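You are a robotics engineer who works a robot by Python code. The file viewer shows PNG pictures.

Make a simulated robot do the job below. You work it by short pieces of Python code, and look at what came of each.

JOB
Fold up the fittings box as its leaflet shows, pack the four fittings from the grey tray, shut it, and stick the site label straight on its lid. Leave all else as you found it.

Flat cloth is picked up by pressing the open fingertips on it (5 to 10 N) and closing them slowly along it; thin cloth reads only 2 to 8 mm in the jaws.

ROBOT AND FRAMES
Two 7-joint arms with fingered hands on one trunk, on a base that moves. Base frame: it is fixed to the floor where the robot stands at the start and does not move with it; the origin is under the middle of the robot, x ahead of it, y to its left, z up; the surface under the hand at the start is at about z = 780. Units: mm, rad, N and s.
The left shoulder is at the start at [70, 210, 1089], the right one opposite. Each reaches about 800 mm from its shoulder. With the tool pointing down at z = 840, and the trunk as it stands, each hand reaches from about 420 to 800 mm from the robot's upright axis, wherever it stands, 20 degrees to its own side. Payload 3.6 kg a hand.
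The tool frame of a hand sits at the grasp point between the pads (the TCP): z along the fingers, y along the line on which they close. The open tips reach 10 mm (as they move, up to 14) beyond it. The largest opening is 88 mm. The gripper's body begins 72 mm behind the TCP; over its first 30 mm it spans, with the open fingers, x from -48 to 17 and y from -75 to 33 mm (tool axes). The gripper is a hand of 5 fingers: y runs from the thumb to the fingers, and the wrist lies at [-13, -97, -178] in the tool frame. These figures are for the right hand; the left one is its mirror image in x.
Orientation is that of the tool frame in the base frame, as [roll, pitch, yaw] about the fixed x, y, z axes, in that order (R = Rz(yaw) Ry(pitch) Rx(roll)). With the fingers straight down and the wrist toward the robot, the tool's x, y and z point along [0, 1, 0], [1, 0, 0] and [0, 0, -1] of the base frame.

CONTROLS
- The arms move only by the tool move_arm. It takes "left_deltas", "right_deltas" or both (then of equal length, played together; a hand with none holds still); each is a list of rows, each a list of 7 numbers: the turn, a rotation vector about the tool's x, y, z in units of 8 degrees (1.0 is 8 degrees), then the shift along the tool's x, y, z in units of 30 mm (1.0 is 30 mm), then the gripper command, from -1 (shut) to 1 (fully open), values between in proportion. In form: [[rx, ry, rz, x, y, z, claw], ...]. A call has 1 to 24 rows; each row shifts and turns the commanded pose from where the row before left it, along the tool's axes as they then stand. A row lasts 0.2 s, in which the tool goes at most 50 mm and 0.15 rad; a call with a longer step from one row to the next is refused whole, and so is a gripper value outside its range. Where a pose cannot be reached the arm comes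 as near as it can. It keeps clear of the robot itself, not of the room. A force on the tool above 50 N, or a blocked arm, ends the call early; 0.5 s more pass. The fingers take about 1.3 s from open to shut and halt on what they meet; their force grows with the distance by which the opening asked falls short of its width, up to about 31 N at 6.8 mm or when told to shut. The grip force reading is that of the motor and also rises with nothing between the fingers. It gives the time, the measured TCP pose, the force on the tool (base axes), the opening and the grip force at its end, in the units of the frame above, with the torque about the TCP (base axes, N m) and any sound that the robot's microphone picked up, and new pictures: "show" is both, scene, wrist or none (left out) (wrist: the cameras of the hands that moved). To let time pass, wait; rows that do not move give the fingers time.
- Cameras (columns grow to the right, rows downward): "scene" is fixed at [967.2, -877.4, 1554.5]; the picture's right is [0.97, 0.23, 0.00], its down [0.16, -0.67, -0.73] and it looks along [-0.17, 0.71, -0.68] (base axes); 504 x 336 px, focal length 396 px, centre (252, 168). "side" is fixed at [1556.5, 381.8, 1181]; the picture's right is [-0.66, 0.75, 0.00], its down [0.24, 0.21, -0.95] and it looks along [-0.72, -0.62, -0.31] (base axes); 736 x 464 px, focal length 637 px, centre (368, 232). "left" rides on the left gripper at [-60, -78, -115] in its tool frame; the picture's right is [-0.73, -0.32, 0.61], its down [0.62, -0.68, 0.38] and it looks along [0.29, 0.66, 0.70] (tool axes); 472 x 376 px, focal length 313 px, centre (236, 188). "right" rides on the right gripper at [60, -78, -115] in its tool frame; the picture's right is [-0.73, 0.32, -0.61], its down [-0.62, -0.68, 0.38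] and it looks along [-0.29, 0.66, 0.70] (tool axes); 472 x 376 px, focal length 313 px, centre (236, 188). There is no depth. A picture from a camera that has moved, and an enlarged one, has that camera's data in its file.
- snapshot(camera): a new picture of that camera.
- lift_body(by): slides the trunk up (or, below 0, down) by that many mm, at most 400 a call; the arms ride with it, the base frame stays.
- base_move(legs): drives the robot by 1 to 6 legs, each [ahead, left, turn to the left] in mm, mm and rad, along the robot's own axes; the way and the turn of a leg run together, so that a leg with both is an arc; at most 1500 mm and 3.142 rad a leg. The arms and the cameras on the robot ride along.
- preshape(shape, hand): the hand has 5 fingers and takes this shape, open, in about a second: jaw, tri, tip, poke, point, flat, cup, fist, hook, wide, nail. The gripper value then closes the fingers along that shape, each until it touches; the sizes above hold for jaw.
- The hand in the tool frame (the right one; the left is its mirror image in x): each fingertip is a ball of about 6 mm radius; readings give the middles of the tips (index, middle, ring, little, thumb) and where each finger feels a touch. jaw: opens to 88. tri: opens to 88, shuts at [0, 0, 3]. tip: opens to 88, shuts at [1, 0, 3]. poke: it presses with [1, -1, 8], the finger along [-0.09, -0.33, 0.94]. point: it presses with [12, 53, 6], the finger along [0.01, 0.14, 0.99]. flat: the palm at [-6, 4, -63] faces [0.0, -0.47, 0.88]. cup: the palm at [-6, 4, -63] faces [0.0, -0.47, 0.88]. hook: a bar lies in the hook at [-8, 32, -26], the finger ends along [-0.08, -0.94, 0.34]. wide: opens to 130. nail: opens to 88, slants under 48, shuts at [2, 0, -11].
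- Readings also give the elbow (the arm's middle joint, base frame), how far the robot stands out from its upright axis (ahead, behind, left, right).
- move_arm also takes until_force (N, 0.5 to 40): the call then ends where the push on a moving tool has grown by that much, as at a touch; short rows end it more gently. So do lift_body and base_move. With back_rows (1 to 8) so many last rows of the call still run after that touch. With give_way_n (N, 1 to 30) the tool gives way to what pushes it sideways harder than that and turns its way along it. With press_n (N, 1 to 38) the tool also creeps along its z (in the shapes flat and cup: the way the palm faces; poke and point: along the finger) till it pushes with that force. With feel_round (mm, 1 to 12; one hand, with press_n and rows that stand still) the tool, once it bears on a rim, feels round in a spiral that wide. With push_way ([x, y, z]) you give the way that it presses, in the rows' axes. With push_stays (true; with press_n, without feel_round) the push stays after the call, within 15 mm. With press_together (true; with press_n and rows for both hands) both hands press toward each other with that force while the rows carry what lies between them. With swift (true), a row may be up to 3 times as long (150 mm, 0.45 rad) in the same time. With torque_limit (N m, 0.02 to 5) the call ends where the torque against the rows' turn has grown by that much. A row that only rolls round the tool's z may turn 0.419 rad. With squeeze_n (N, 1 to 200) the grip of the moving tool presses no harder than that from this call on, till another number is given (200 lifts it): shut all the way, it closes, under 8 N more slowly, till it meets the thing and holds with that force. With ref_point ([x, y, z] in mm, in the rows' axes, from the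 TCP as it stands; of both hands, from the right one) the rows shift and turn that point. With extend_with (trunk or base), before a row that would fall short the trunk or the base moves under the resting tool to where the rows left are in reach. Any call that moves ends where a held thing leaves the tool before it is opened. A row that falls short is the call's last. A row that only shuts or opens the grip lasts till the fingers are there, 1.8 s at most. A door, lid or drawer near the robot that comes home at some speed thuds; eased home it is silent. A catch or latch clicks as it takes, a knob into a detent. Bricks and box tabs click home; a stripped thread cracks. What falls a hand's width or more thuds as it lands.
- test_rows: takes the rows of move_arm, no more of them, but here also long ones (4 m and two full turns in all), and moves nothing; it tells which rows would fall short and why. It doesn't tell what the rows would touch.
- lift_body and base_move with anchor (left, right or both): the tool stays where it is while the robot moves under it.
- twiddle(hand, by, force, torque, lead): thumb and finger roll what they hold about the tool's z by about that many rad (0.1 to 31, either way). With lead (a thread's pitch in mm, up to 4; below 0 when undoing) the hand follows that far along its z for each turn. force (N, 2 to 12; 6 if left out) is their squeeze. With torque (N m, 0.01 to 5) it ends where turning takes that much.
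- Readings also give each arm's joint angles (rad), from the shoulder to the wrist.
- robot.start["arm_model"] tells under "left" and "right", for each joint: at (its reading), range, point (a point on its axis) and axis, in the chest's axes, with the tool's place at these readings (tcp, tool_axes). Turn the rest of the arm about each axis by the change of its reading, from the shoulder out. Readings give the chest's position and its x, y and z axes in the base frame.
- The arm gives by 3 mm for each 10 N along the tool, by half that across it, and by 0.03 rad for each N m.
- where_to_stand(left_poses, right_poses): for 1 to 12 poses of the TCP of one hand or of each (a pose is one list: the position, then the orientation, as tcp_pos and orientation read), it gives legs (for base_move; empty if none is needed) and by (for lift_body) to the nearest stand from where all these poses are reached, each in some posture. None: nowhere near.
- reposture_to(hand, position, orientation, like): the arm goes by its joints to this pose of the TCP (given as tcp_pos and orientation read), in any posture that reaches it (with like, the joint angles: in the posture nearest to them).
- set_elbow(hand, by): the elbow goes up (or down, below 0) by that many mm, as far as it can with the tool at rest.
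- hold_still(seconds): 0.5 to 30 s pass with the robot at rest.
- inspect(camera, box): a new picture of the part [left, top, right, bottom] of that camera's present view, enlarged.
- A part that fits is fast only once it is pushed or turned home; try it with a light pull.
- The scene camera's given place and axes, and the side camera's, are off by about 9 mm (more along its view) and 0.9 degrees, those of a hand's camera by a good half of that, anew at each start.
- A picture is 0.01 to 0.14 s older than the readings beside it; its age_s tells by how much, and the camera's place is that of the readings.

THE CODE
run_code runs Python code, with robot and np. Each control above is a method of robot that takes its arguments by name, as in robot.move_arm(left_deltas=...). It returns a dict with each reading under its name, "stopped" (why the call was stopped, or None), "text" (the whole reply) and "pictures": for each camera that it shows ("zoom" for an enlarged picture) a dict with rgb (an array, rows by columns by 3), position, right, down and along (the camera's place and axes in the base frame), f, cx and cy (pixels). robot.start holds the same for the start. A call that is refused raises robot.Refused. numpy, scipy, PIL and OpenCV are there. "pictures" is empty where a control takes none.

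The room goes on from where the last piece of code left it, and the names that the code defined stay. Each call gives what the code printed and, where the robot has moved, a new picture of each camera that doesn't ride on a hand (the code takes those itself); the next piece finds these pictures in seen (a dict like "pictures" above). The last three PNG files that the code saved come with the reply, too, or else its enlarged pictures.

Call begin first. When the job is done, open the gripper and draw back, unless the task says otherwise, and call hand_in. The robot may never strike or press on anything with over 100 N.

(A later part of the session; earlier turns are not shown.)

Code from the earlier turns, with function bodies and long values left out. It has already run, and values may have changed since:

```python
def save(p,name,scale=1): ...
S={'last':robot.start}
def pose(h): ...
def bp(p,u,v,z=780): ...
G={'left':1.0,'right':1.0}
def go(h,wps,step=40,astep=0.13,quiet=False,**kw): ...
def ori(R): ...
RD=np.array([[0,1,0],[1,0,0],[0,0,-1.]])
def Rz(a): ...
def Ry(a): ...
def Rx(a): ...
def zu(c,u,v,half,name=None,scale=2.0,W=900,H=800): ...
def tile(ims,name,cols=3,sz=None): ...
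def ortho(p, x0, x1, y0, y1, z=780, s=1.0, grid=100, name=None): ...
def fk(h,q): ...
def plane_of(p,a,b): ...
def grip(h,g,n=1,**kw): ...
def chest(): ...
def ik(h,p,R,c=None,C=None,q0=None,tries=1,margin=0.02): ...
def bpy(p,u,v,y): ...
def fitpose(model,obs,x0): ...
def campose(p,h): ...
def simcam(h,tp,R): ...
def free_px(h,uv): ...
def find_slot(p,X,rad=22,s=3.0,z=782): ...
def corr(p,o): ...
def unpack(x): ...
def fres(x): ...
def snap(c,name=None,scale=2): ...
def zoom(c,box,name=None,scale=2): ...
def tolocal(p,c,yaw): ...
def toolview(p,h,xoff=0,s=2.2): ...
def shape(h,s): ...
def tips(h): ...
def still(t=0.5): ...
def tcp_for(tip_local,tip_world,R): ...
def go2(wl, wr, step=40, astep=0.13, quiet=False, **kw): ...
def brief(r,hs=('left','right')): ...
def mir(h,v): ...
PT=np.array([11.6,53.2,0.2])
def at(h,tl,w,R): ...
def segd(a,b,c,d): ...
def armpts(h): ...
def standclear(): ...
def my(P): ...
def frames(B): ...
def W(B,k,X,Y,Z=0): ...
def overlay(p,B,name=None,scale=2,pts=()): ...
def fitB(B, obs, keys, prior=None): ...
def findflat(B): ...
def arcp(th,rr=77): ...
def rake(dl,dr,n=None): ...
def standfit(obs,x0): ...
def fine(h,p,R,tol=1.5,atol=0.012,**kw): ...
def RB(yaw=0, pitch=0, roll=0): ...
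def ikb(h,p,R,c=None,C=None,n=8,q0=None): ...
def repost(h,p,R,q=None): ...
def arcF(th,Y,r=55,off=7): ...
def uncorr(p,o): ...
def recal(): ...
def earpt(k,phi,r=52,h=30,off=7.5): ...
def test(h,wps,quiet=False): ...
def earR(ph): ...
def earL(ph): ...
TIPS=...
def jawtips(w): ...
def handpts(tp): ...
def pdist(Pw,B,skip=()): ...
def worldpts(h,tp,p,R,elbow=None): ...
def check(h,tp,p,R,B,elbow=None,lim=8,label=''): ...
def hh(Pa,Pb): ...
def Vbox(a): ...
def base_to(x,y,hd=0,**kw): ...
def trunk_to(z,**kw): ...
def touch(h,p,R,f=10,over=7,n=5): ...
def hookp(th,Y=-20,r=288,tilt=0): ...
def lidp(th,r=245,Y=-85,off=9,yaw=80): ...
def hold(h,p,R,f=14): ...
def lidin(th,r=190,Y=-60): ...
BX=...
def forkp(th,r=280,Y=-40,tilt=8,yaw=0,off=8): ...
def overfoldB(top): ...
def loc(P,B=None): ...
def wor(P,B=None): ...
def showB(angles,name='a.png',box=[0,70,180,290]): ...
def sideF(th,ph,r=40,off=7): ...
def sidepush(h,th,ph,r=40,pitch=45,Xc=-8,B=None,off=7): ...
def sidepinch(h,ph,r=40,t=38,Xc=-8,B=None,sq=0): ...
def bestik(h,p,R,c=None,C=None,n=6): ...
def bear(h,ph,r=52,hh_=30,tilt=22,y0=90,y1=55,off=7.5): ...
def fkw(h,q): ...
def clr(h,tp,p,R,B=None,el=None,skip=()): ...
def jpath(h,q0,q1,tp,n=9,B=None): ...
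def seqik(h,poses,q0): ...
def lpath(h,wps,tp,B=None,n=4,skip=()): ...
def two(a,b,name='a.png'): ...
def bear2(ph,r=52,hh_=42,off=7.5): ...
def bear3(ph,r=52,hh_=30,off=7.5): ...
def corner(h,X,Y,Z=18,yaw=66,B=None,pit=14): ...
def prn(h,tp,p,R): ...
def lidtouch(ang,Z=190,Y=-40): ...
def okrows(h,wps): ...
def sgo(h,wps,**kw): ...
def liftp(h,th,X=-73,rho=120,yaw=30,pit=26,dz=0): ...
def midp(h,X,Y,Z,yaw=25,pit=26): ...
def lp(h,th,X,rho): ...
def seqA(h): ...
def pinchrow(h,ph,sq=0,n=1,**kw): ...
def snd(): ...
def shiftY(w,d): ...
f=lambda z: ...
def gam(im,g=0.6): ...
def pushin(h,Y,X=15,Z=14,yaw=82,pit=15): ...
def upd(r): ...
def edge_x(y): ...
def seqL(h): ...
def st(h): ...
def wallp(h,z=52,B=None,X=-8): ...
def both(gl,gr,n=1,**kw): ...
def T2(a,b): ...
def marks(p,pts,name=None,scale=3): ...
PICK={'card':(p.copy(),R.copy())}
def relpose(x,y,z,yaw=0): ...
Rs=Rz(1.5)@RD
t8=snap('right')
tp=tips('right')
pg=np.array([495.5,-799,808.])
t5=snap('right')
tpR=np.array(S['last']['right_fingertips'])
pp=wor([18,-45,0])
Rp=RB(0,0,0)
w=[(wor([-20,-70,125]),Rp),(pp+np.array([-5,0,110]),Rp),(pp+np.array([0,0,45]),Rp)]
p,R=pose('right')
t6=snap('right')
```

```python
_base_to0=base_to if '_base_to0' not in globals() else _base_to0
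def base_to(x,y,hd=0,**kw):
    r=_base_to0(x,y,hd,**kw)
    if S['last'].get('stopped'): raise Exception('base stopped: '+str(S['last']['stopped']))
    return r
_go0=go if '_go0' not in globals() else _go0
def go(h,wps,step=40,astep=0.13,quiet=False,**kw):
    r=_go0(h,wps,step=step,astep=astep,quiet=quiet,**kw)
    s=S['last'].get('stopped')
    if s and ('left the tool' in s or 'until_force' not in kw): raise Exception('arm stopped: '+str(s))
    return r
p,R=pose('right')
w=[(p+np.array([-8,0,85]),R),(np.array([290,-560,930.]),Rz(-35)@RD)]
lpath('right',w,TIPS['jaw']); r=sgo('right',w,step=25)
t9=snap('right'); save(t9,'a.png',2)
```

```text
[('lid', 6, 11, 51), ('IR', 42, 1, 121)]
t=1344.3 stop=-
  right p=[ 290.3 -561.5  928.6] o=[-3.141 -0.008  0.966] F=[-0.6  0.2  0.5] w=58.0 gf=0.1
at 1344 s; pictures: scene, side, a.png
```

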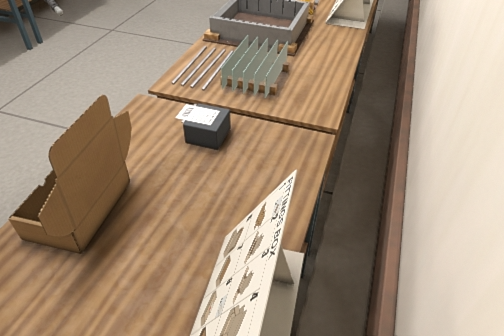

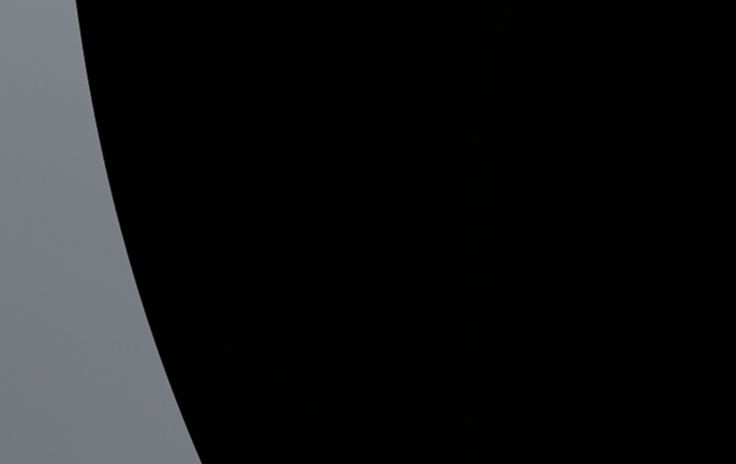

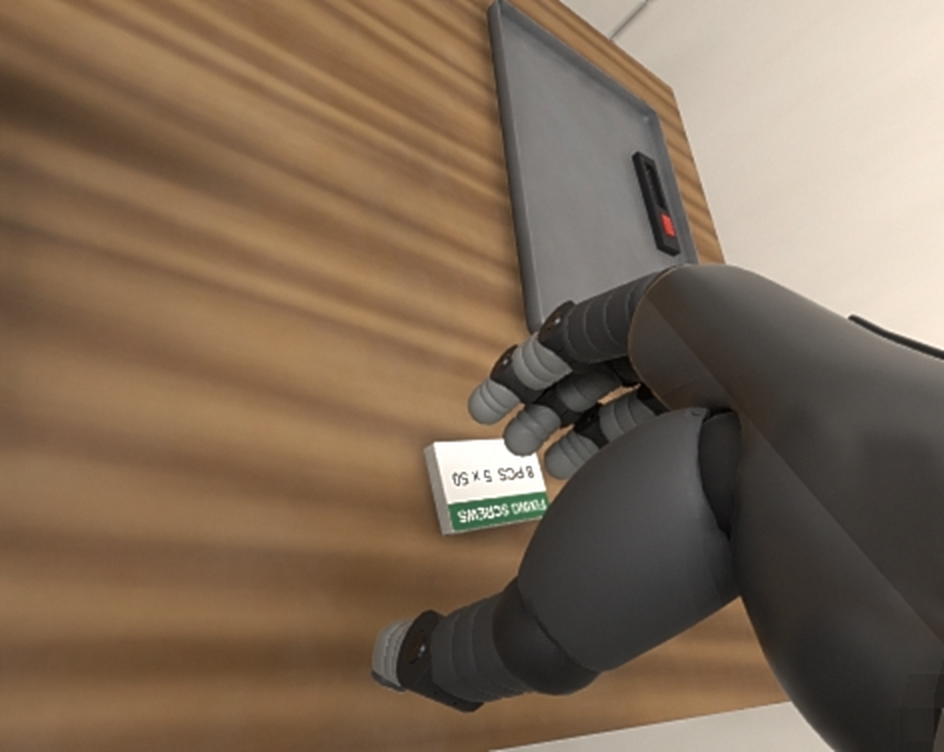

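```python
C=[bp(t9,u/2,v/2,790) for u,v in ((433,442),(451,531),(550,516))]
print([c.round(0).tolist() for c in C])
d=C[2]-C[1]; yw=np.degrees(np.arctan2(d[1],d[0]))+90; cen=(C[0]+C[2])/2; print(yw,cen,np.linalg.norm(d),np.linalg.norm(C[0]-C[1]))
shape('right','tri')
Rs=Rz(yw)@RD
w=[(cen+np.array([-25,-15,70]),Rs,0.5)]
r=sgo('right',w,step=30,squeeze_n=200); fine('right',*w[-1][:2])
t8=snap('right'); marks(t8,C,'a.png')
```

```text
[[361.0, -658.0, 790.0], [314.0, -662.0, 790.0], [320.0, -735.0, 790.0]]
5.211389407579077 [ 340.714 -696.738  790.   ] 73.65733029299382 47.5429772576961
t=1347.3 stop=-
  right p=[ 314.5 -712.   862.4] o=[-3.139  0.006  1.66 ] F=[ 1.2  0.1 -0.1] w=66.6 gf=0.0
at 1349 s; pictures: scene, side, a.png
```

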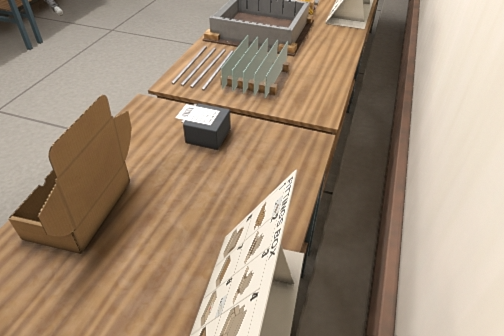

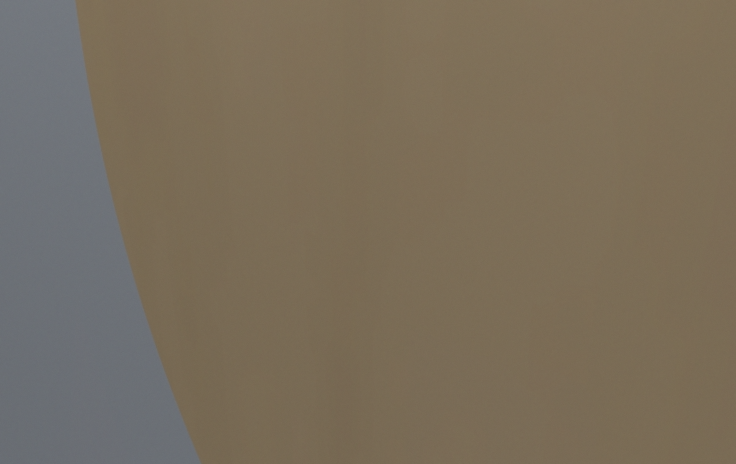

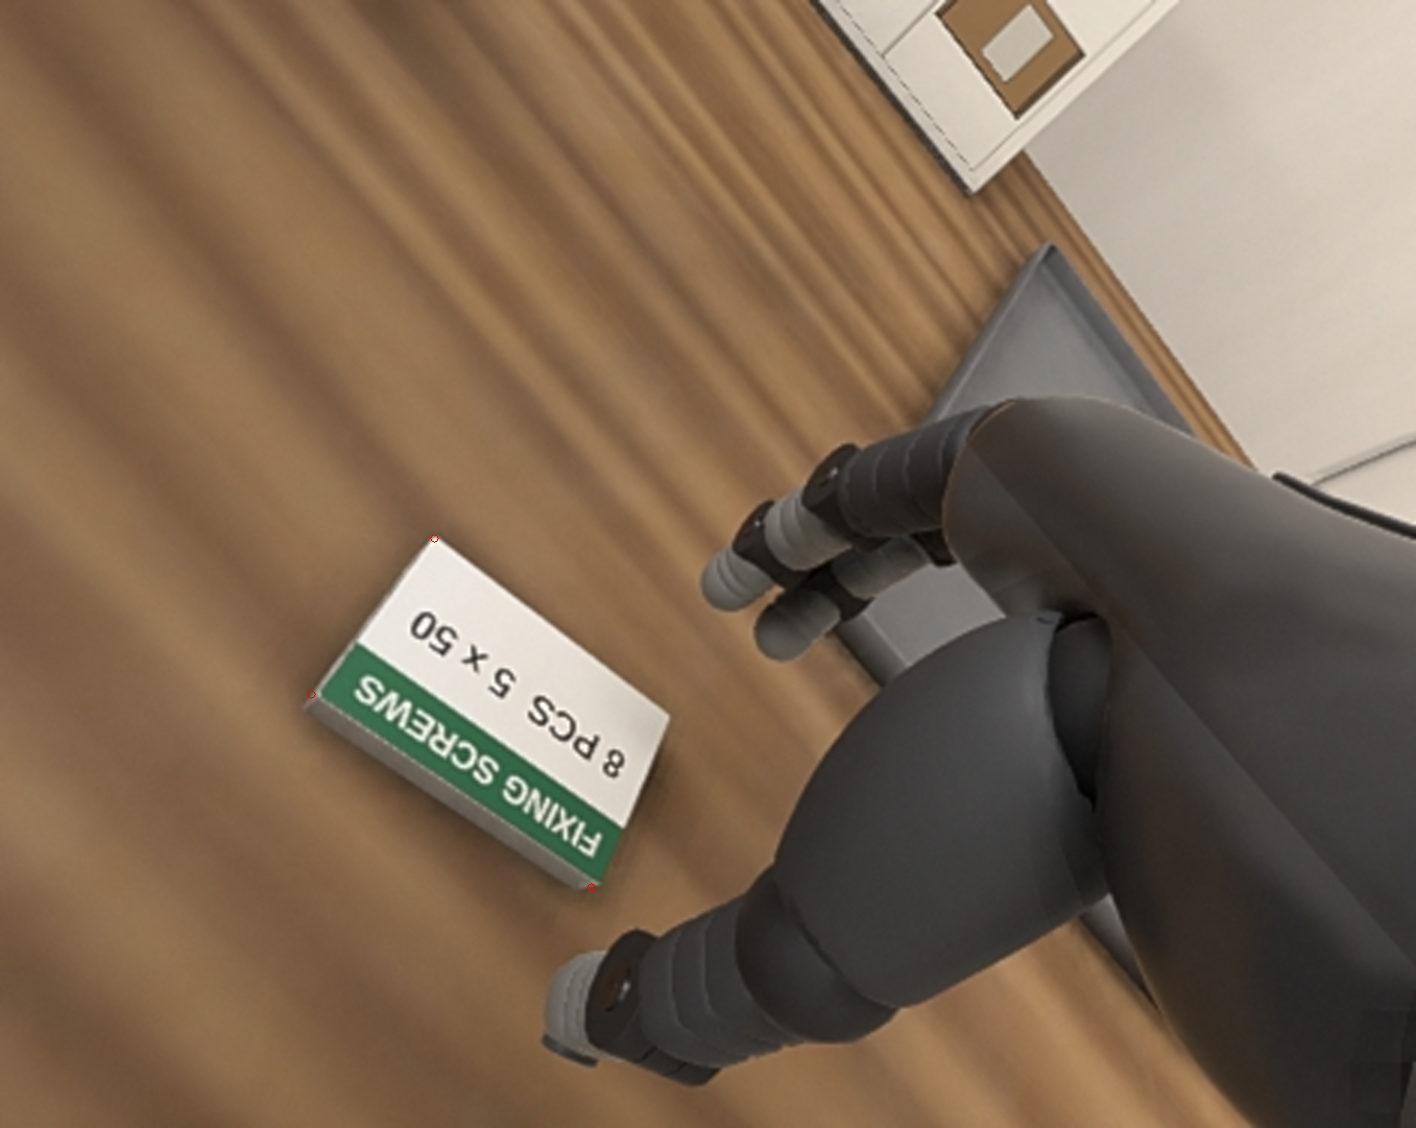

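```python
Rs=Rz(yw)@Ry(-1.0)@RD
pg=np.array([cen[0]+0.5,cen[1]-0.5,806.])
r=go('right',[(pg+np.array([0,0,12]),Rs),(pg,Rs)],step=10,quiet=True); fine('right',pg,Rs)
r=go('right',[(pg-np.array([0,0,22]),Rs)],step=2,until_force=2.5)
r=upd(robot.move_arm(right_deltas=[[0,0,0,0,0,0,G['right']]]*4,press_n=5)); print(pose('right')[0],S['last'].get('right_touch'))
G['right']=-1
r=upd(robot.move_arm(right_deltas=[[0,0,0,0,0,0,-1]]*6,squeeze_n=10,press_n=5)); still(0.5)
print(pose('right')[0],S['last']['right_grip_width'],S['last']['right_gripper_force'],np.round(tips('right')[[0,1,4]],1).tolist(),S['last'].get('right_touch'))
p,R=pose('right'); PICK['screws']=(p.copy(),R.copy())
r=go('right',[(p+np.array([0,0,12]),R)],step=4)
za=zoom('right',[130,170,300,340]); still(5); zb=zoom('right',[130,170,300,340]); print(S['last'].get('right_touch'),S['last']['right_grip_width'])
two(f(za),f(zb),'a.png')
```

```text
t=1355.2 stop=stopped in row 11 (right hand): the force on the tool changed by as much as was asked; the commanded pose now 
  right p=[ 343.5 -698.1  790.3] o=[ 3.123 -0.001  1.662] F=[-0.4  0.   0.8] w=66.6 gf=0.0
[ 343.3 -697.6  789.9] [None, None, None, None, [3.7, -44.6, 8.2]]
[ 342.1 -697.6  789.4] 41.6 10.2 [[363.4, -687.2, 786.9], [364.8, -702.9, 786.8], [308.3, -700.7, 787.4]] [[7.8, 18.2, 3.5], [-7.6, 18.2, 2.8], None, None, [1.2, -34.1, 4.9]]
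t=1359.8 stop=-
  right p=[ 343.1 -697.4  799.4] o=[ 3.124 -0.001  1.66 ] F=[ 0.3 -0.6  0.2] w=41.0 gf=10.2 touch=[[8.1, 18.6, 2.2], [-6.6, 18.9, 2.9], None, None, [-0.1, -29.3, 2.0]]
[[8.6, 19.0, 2.5], [-6.6, 19.5, 3.4], None, None, [-0.6, -28.6, 1.9]] 41.0
at 1365 s; pictures: scene, side, a.png
```

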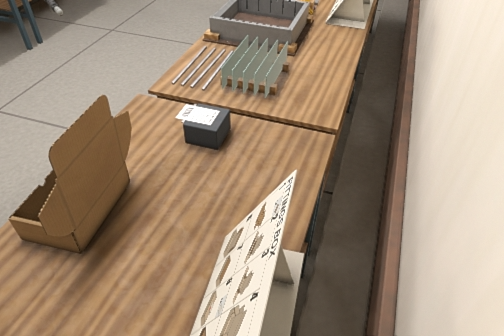

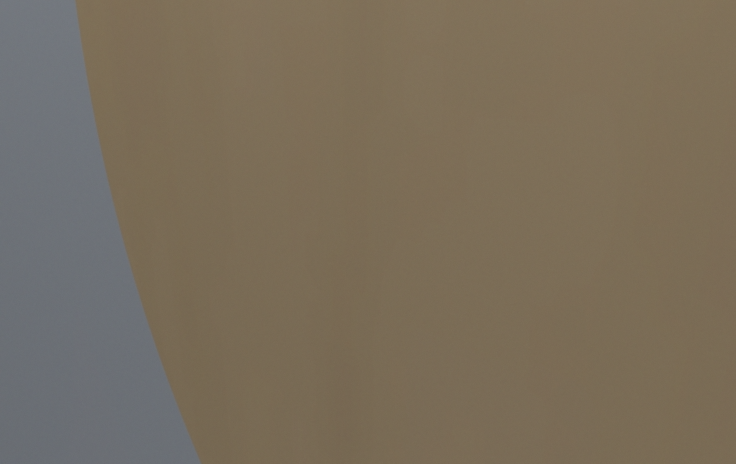

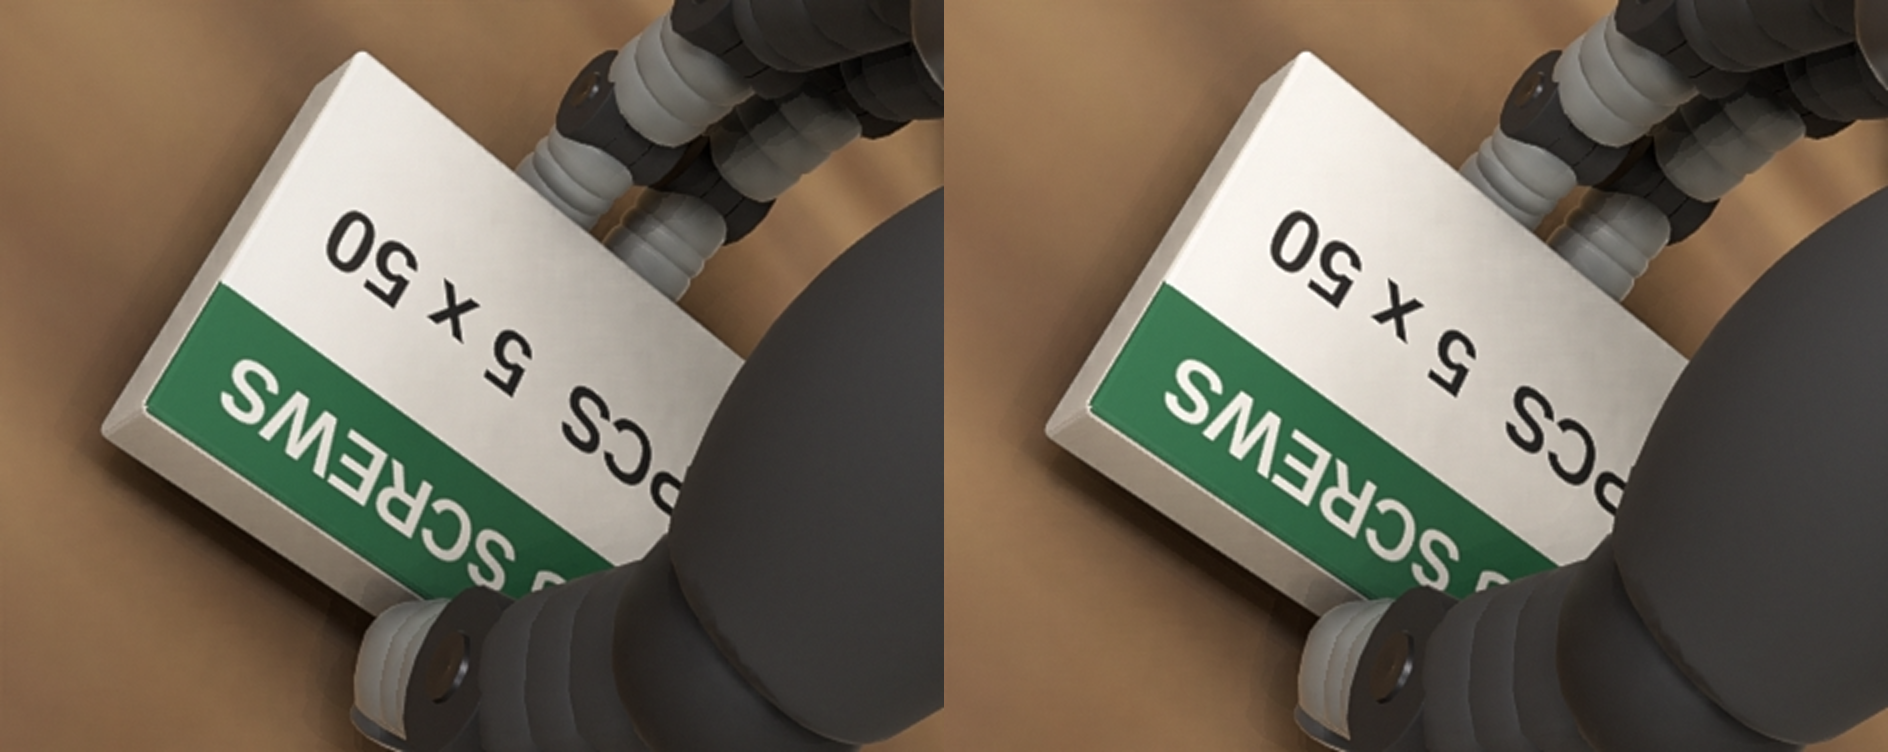

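```python
Rp=Rz(BX['yaw'])@Ry(-1.0)@RD; pp=wor([20,-52,0])
tpR=np.array(S['last']['right_fingertips'])
w=[(np.array([360,-600,806.]),Rp),(np.array([375,-560,850.]),Rp),(np.array([385,-520,885.]),Rp),(wor([0,-90,103]),Rp),(pp+np.array([-4,0,98]),Rp),(pp+np.array([0,0,60]),Rp),(pp+np.array([0,0,28]),Rp)]
lpath('right',w,tpR,skip=('base',)); print(okrows('right',w+[(pp+np.array([0,0,12]),Rp)]))
```

```text
[('SR', 99, 30, 12), ('dR', 83, 10, 28), ('dR', 44, 10, 70), ('IR', 15, 4, 95), ('lid', 19, 11, 90), ('lid', 13, 11, 52), ('B', 11, 11, 20)]
(True, 'every row is in reach\nright fingertips at the last pose, as now bent (base frame): [[432.0, -362.0, 791.0], [432.0, -377.0, 791.0], [405.0, -391.0, 848.0], [404.0, -401.0, 852.0], [377.0, -370.0, 791.0]]')
at 1365 s; pictures: scene, side
```

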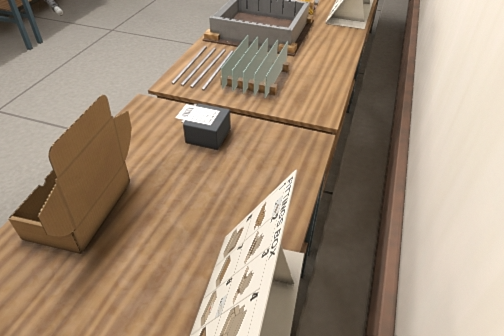

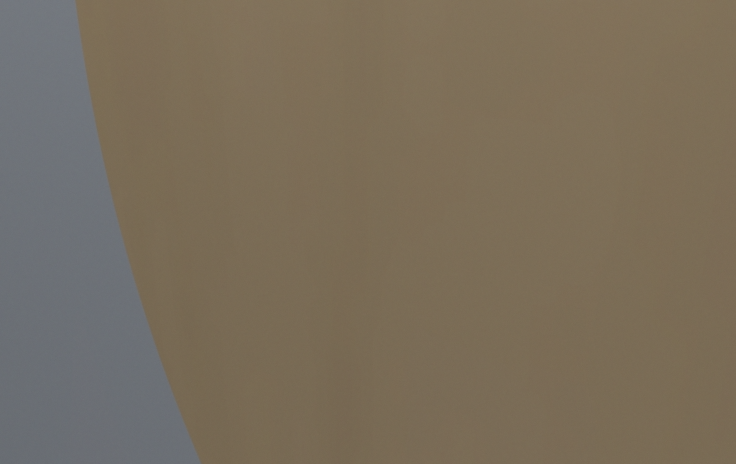

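```python
r=go('right',w,step=12,astep=0.05)
r=go('right',[(pp+np.array([0,0,10]),Rp)],step=2,until_force=2.5)
p,R=pose('right'); print(loc(p).round(1))
grip('right',0.25,3); still(0.6)
r=go('right',[(p+np.array([-2,0,25]),R)],step=4); 
t6=snap('right'); overlay(t6,BX,'a.png',2)
```

```text
t=1374.0 stop=-
  right p=[ 410.8 -371.2  809.3] o=[3.122 0.    1.562] F=[ 0.1 -0.2 -0.5] w=39.0 gf=9.9 touch=[[6.6, 18.6, 4.0], [-6.3, 20.3, 4.6], None, None, [0.6, -28.2, 2.0]]
t=1376.0 stop=stopped in row 7 (right hand): the force on the tool changed by as much as was asked; the commanded pose now l
  right p=[ 411.3 -370.   798.5] o=[3.12  0.    1.562] F=[-0.4 -0.2  0.5] w=39.3 gf=9.9 touch=[[6.4, 19.0, 3.5], [-6.8, 18.7, 2.6], None, None, [-0.1, -29.2, 1.9]]
[ 20.4 -50.7  17. ]
t=1380.1 stop=-
  right p=[ 407.8 -368.9  825. ] o=[3.12  0.    1.562] F=[-0.3  0.  -0.4] w=52.8 gf=0.1
at 1380 s; pictures: scene, side, a.png
```

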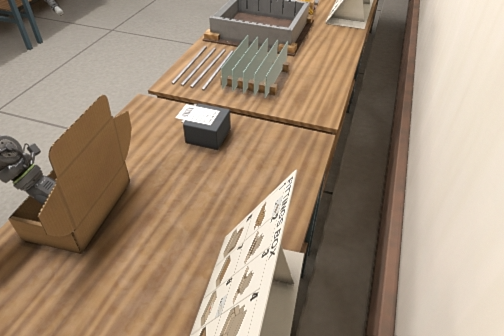

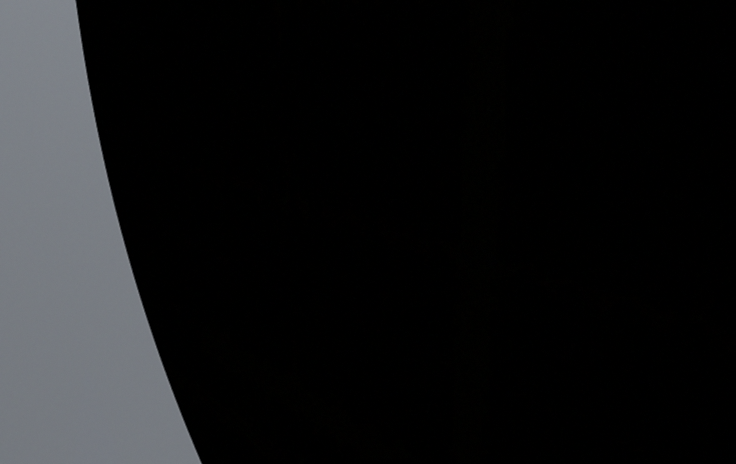

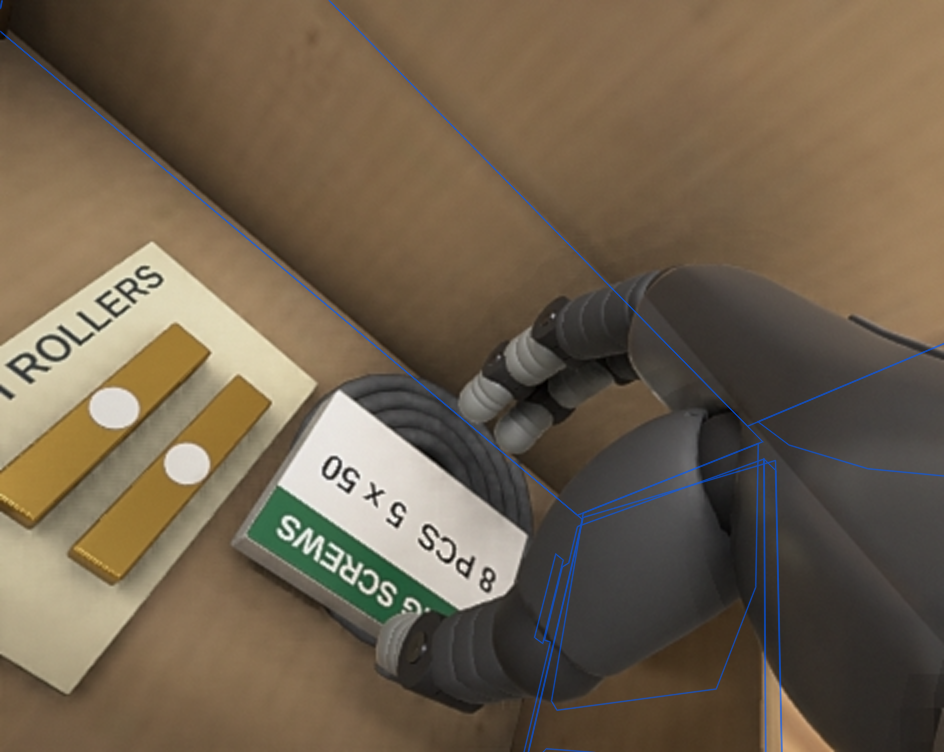

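```python
p,R=pose('right')
w=[(p+np.array([-10,0,85]),RD),relpose(470,-220,905)]
lpath('right',w,TIPS['jaw']); r=sgo('right',w,step=25)
shape('right','point')
base_to(50,-500,-20)
def tipat(h,P,R,tl=None):
    tl=PT*np.array([-1 if h=='left' else 1,1,1]) if tl is None else tl
    return np.array(P,float)-R@tl,R
Rq=Rz(-5)@Ry(-5)@RD
w=[tipat('right',(590,-990,860),Rq),tipat('right',(612,-1001,825),Rq)]
r=sgo('right',w,step=30); fine('right',*w[-1]); print(S['last']['right_elbow'],tips('right')[0])
t8=snap('right')
marks(t8,[(577,-985.7,794),(579.2,-958.6,794),(697,-993,794),(699,-966,794),(612,-1001,785)],'a.png')
```

```text
[('lid', 9, 11, 58), ('dR', 36, 11, 116)]
t=1384.2 stop=-
  right p=[ 326.4 -687.3  906.4] o=[-3.135  0.     1.392] F=[-0.2 -0.4  0.7] w=52.8 gf=0.0
base None [49.0, -501.7, -0.346]
t=1390.8 stop=-
  right p=[  557.5 -1008.5   821.1] o=[3.055 0.    1.484] F=[-0.2 -0.6 -0.2] w=80.6 gf=0.1
[208.7, -975.9, 1162.9] [  609.719 -1001.3     825.662]
at 1391 s; pictures: scene, side, a.png
```

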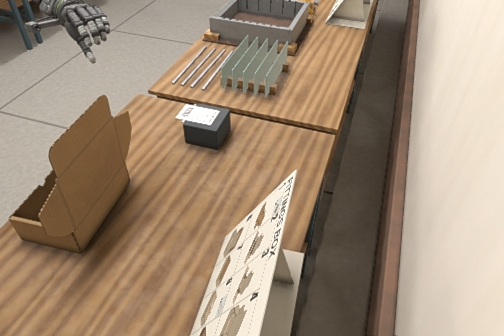

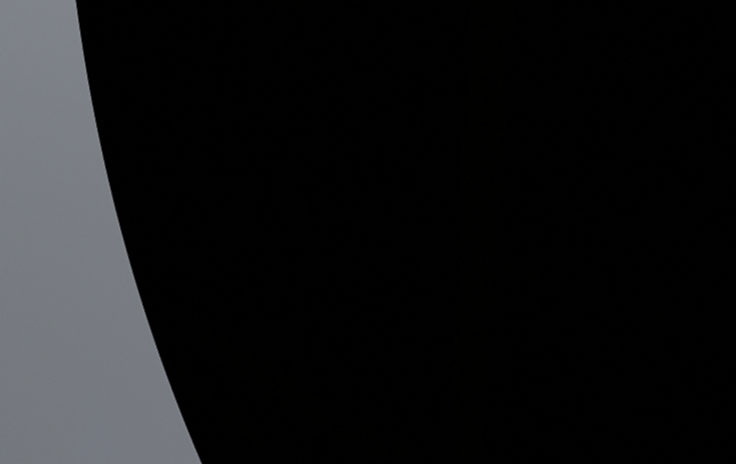

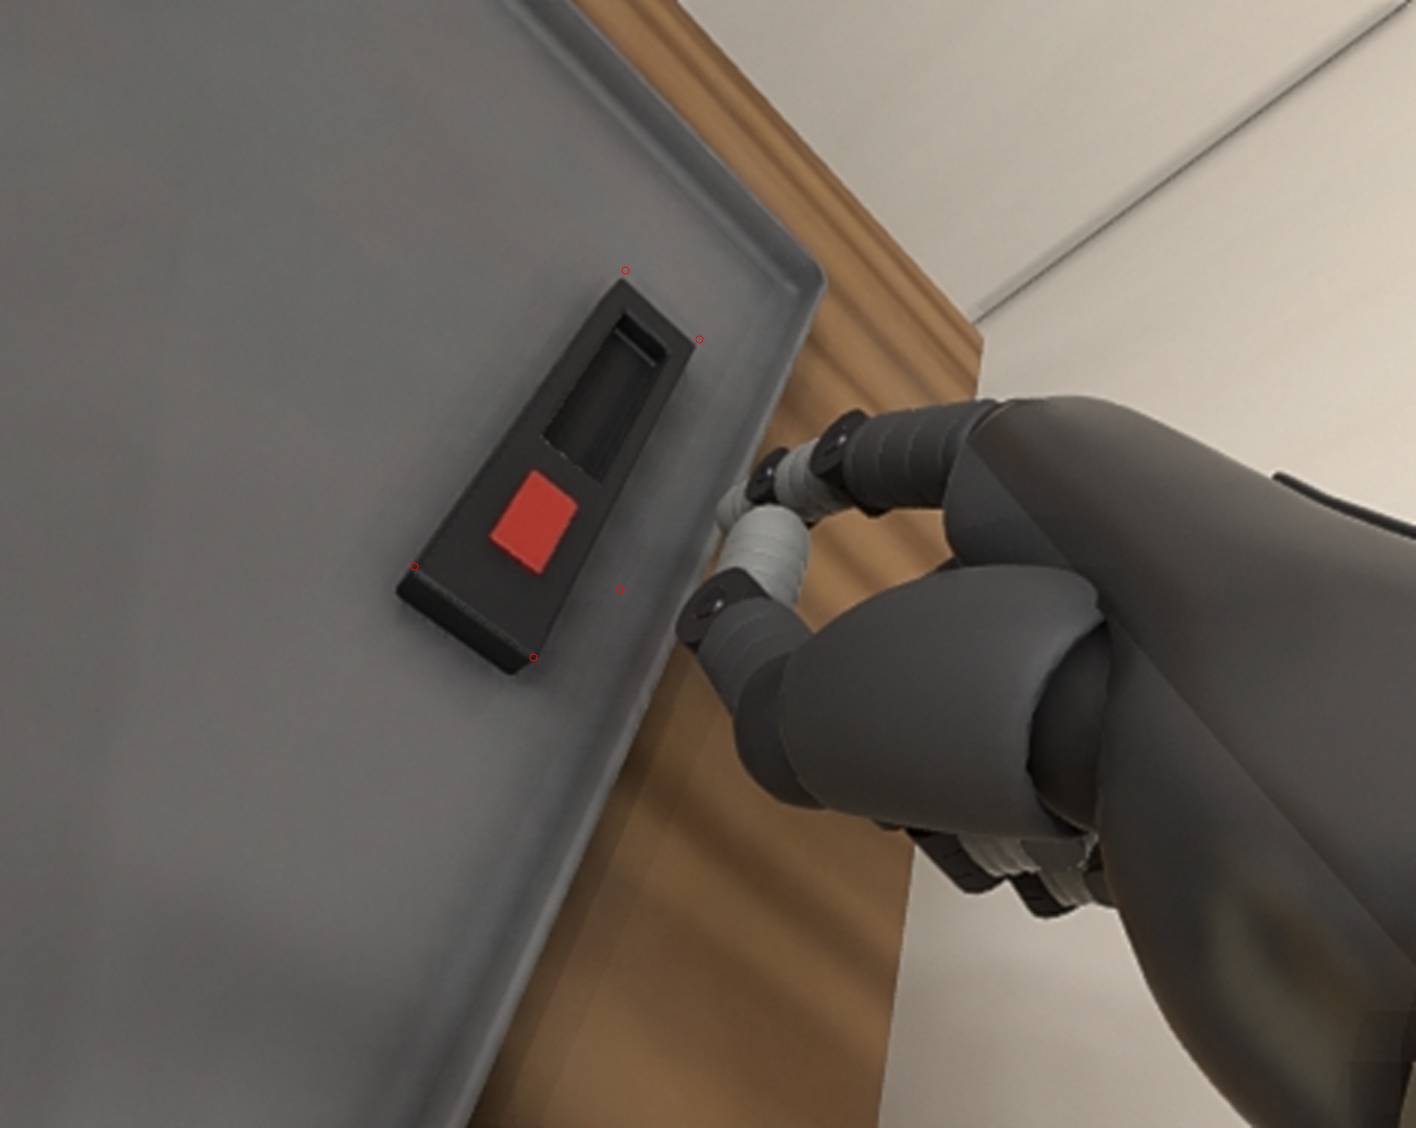

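```python
r=go('right',[tipat('right',(612,-1000,803),Rq)],step=6,quiet=True); fine('right',*tipat('right',(612,-1000,803),Rq))
r=go('right',[tipat('right',(612,-1000,793.5),Rq)],step=2,until_force=2); print(tips('right')[0])
c0=np.array([688,-979,793.5]); v=np.array([-76,-21,0.])
w=[tipat('right',c0+Rz(-a)@v+np.array([0,0.35*a,0]),Rq) for a in (6,12,20,28,36,44,52)]
r=sgo('right',w,step=6)
p,R=pose('right')
r=sgo('right',[(p+np.array([-6,-6,8]),R),(p+np.array([-30,-10,60]),R)],step=15)
t8=snap('right'); save(t8,'a.png',3)
```

```text
t=1395.5 stop=-
  right p=[  558.8 -1005.2   789. ] o=[3.057 0.    1.484] F=[ 0.  -0.3  0.9] w=80.6 gf=0.1
[ 611.028 -998.     793.459]
t=1399.6 stop=-
  right p=[ 570.2 -921.   789.1] o=[ 3.048 -0.001  1.482] F=[ 0.8 -0.5  0.2] w=80.6 gf=0.1
t=1401.2 stop=-
  right p=[ 540.9 -930.3  848.8] o=[ 3.047 -0.002  1.481] F=[-0.4  0.1  0.3] w=80.6 gf=0.1
at 1401 s; pictures: scene, side, a.png
```

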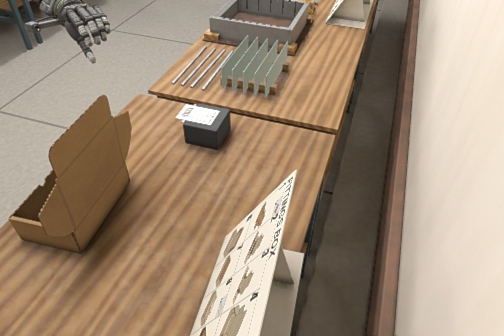

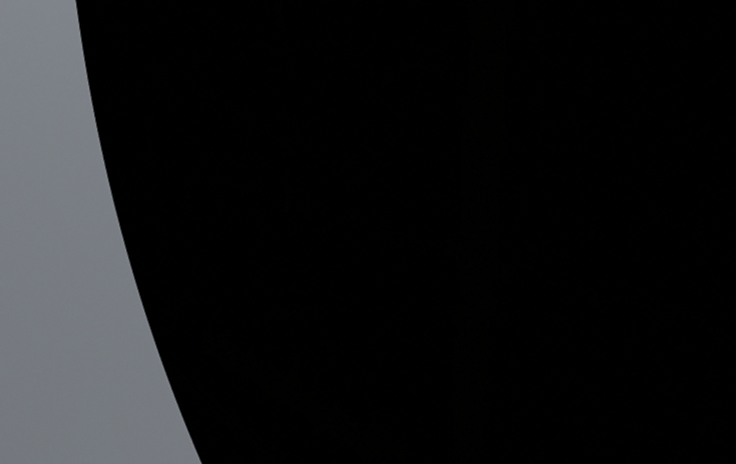

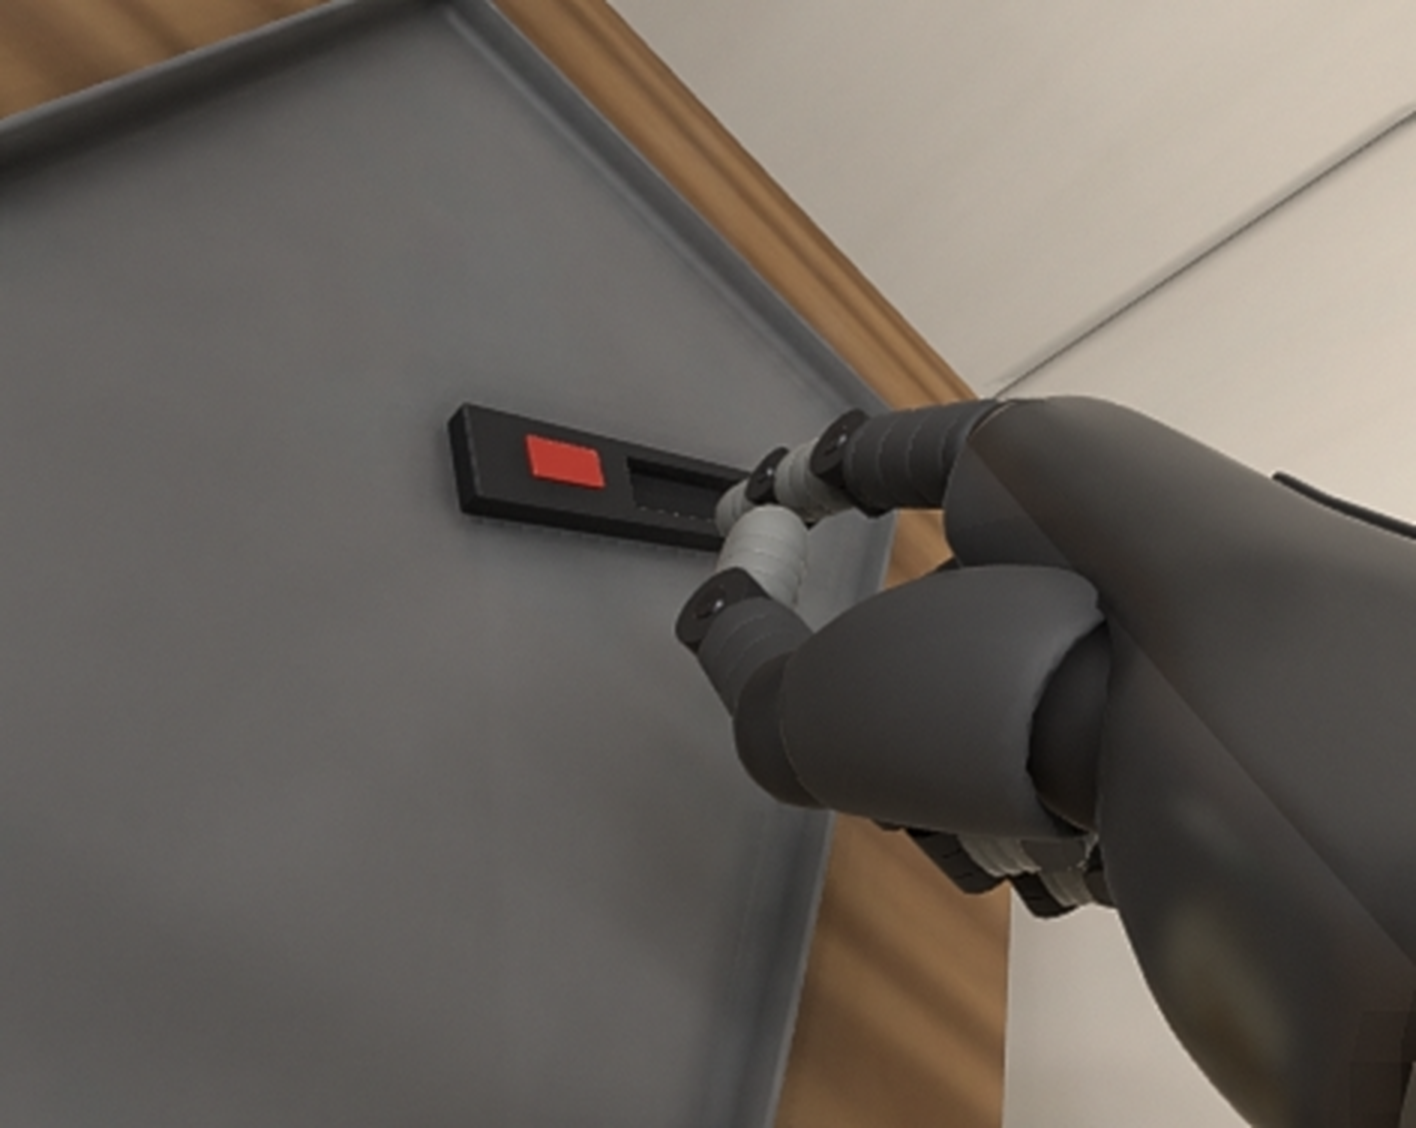

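```python
A,Bc,Cc,Dd=[bp(t8,u/3,v/3,794) for u,v in ((465,403),(479,499),(718,531),(745,470))]
d=(Cc-Bc)/np.linalg.norm(Cc-Bc)+(Dd-A)/np.linalg.norm(Dd-A); d/=np.linalg.norm(d)
cenL=(A+Bc)/2+d*59; ywL=np.degrees(np.arctan2(d[1],d[0]))+90; print(cenL,ywL,np.linalg.norm(A-Bc))
RgL=Rz(ywL)@Ry(-1)@RD; pgL=np.array([cenL[0],cenL[1],794.])
pP=wor([10,76,10]); RP=Rz(BX['yaw']+90)@Ry(-1)@RD
for (x,y,hd,cz) in [(49,-502,-20,1220),(30,-480,-10,1220),(40,-500,-10,1200),(60,-470,-5,1220)]:
    c=np.array([x,y,cz],float); C=Rz(hd)
    print((x,y,hd),[ (lambda L:(L[0][0],L[0][1],L[0][3].round(0).tolist(),L[0][2][4:].round(1).tolist()))(ikb('right',p,R,c=c,C=C,n=5)) for p,R in ((pgL,RgL),(pP,RP),(pP+np.array([0,0,100]),RP),(np.array([400,-560,890.]),RP))])
```

```text
[ 659.438 -929.907  794.   ] 33.56811364352689 27.928074678472715
(49, -502, -20) [(43.4, 0.16, [294.0, -846.0, 1097.0], [-0.9, 0.7, 1.8]), (39.3, 0.0, [251.0, -643.0, 1010.0], [1.0, -0.8, -0.5]), (33.3, 0.0, [295.0, -659.0, 1058.0], [-2.0, 0.9, 2.8]), (0.0, 0.55, [261.0, -907.0, 1112.0], [1.5, -0.9, -0.6])]
(30, -480, -10) [(39.0, 0.16, [307.0, -835.0, 1097.0], [-1.5, 0.8, 1.8]), (0.0, 0.03, [284.0, -597.0, 1036.0], [1.2, -0.8, -0.5]), (0.0, 0.09, [330.0, -622.0, 1093.0], [1.3, -0.9, -0.2]), (0.0, 0.57, [265.0, -907.0, 1123.0], [1.5, -0.8, -0.6])]
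(40, -500, -10) [(20.0, 0.16, [322.0, -852.0, 1085.0], [-0.9, 0.8, 1.8]), (2.6, 0.0, [298.0, -610.0, 1024.0], [1.1, -0.8, -0.4]), (0.0, 0.03, [341.0, -626.0, 1087.0], [1.3, -0.9, -0.2]), (0.0, 0.51, [283.0, -920.0, 1106.0], [1.5, -0.9, -0.5])]
(60, -470, -5) [(14.4, 0.16, [345.0, -838.0, 1094.0], [-0.7, 0.9, 1.7]), (0.0, 0.22, [332.0, -620.0, 1018.0], [1.0, -0.8, -0.3]), (0.0, 0.25, [383.0, -633.0, 1090.0], [1.1, -0.9, -0.0]), (0.0, 0.38, [282.0, -918.0, 1117.0], [1.4, -0.8, -0.5])]
at 1401 s; pictures: none, as the robot has not moved
```

```python
p,R=pose('right'); r=sgo('right',[(p+np.array([-40,20,30]),R)],quiet=True)
base_to(130,-505,-10,anchor='right')
print(S['last']['right_elbow'],pose('left')[0],S['last']['left_elbow'])
shape('right','tri')
w=[(pgL+np.array([-10,0,70]),RgL,0.1),(pgL+np.array([0,0,32]),RgL,0.1)]
print(okrows('right',w+[(pgL,RgL)]))
r=sgo('right',w,step=25,squeeze_n=200); fine('right',*w[-1][:2]); print(S['last']['right_elbow'])
t8=snap('right'); tp=tips('right'); nrm=np.array([-d[1],d[0],0])
marks(t8,[cenL+d*a+nrm*b for a in (-59,0,59) for b in (-14,14)]+[(t[0],t[1],785) for t in tp[[0,1,4]]],'a.png')
```

```text
base None [133.6, -501.0, -0.179]
[161.1, -1029.7, 1196.7] [ 555.5 -197.5 1214.8] [99.0, -38.1, 1291.9]
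(True, 'every row is in reach\nright fingertips at the last pose, as now bent (base frame): [[697.0, -897.0, 791.0], [705.0, -909.0, 790.0], [666.0, -951.0, 842.0], [670.0, -960.0, 847.0], [619.0, -955.0, 791.0]]')
t=1409.5 stop=-
  right p=[ 659.  -931.9  825.9] o=[ 3.123 -0.003  2.156] F=[-0.3  0.7  0. ] w=47.5 gf=0.1
[323.1, -970.7, 1135.9]
at 1410 s; pictures: scene, side, a.png
```

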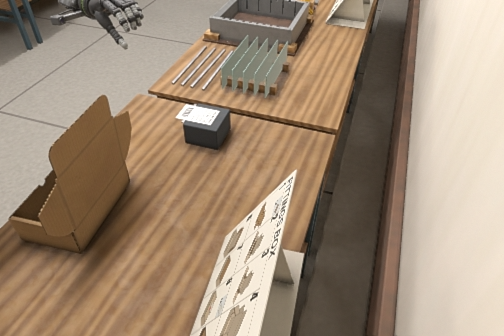

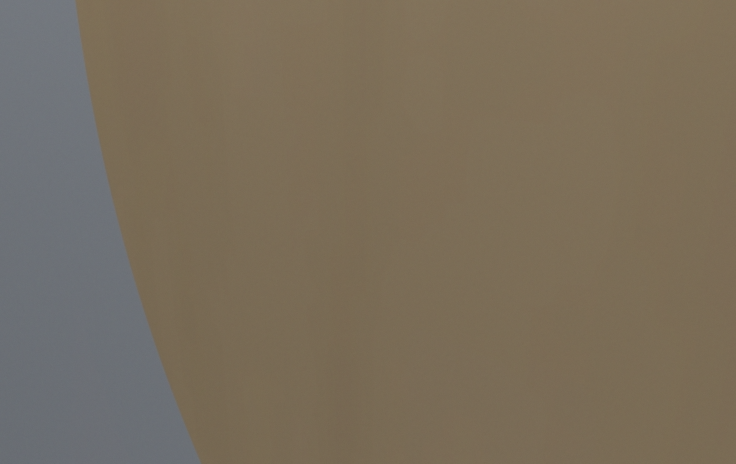

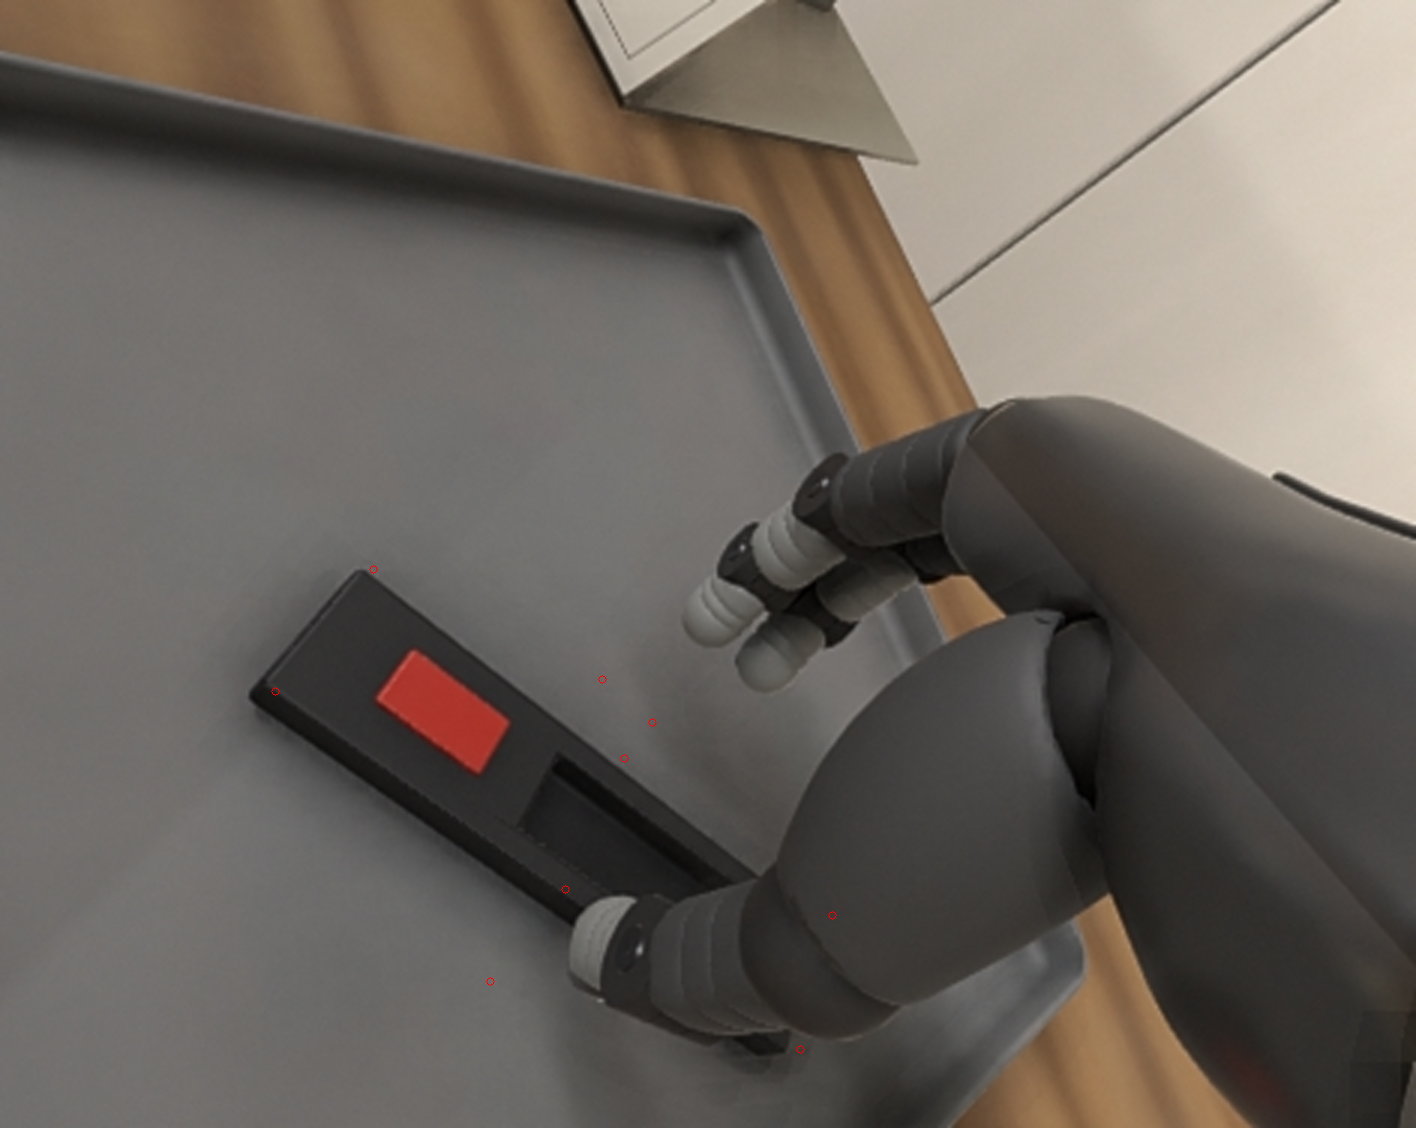

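```python
pg=pgL-d*4+np.array([0,0,14.])
r=go('right',[(pg,RgL)],step=8,quiet=True); fine('right',pg,RgL)
r=go('right',[(pg-np.array([0,0,22]),RgL)],step=2,until_force=2.5)
r=upd(robot.move_arm(right_deltas=[[0,0,0,0,0,0,G['right']]]*4,press_n=6)); print(pose('right')[0],S['last'].get('right_touch'))
G['right']=-1
r=upd(robot.move_arm(right_deltas=[[0,0,0,0,0,0,-1]]*6,squeeze_n=9,press_n=6)); still(0.5)
print(pose('right')[0],S['last']['right_grip_width'],S['last']['right_gripper_force'],np.round(tips('right')[[0,1,4]],1).tolist(),S['last'].get('right_touch'))
p,R=pose('right'); PICK['latch']=(p.copy(),R.copy())
r=go('right',[(p+np.array([0,0,14]),R)],step=4)
za=zoom('right',[90,150,300,340]); still(4); zb=zoom('right',[90,150,300,340]); print(S['last'].get('right_touch'),S['last']['right_grip_width'],S['last']['right_mean force'])
two(f(za),f(zb),'a.png')
```

```text
t=1414.5 stop=stopped in row 10 (right hand): the force on the tool changed by as much as was asked; the commanded pose now 
  right p=[ 657.2 -926.4  794.6] o=[ 3.126 -0.001  2.154] F=[ 0.9 -0.3  0.8] w=47.5 gf=0.1
[ 658.3 -925.4  795.2] [None, [-9.7, 30.3, 9.6], None, None, [3.2, -37.1, 8.6]]
[ 658.6 -925.1  794.8] 16.4 9.0 [[660.8, -916.3, 790.6], [668.3, -927.1, 791.4], [636.2, -941.1, 791.2]] [[6.0, 6.1, 7.2], [-7.0, 4.6, 4.3], None, None, [0.5, -25.2, 2.2]]
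t=1419.3 stop=-
  right p=[ 658.5 -925.   806.4] o=[ 3.124 -0.001  2.155] F=[1.1 0.8 0.7] w=14.5 gf=9.4 touch=[[7.0, 4.0, 4.7], [-6.7, 2.6, 3.2], None, None, [1.1, -25.3, 3.2]]
[[8.1, 3.6, 4.4], [-6.0, 2.1, 4.1], None, None, [1.3, -24.0, 1.9]] 15.1 [0.05, -0.06, -0.6]
at 1423 s; pictures: scene, side, a.png
```

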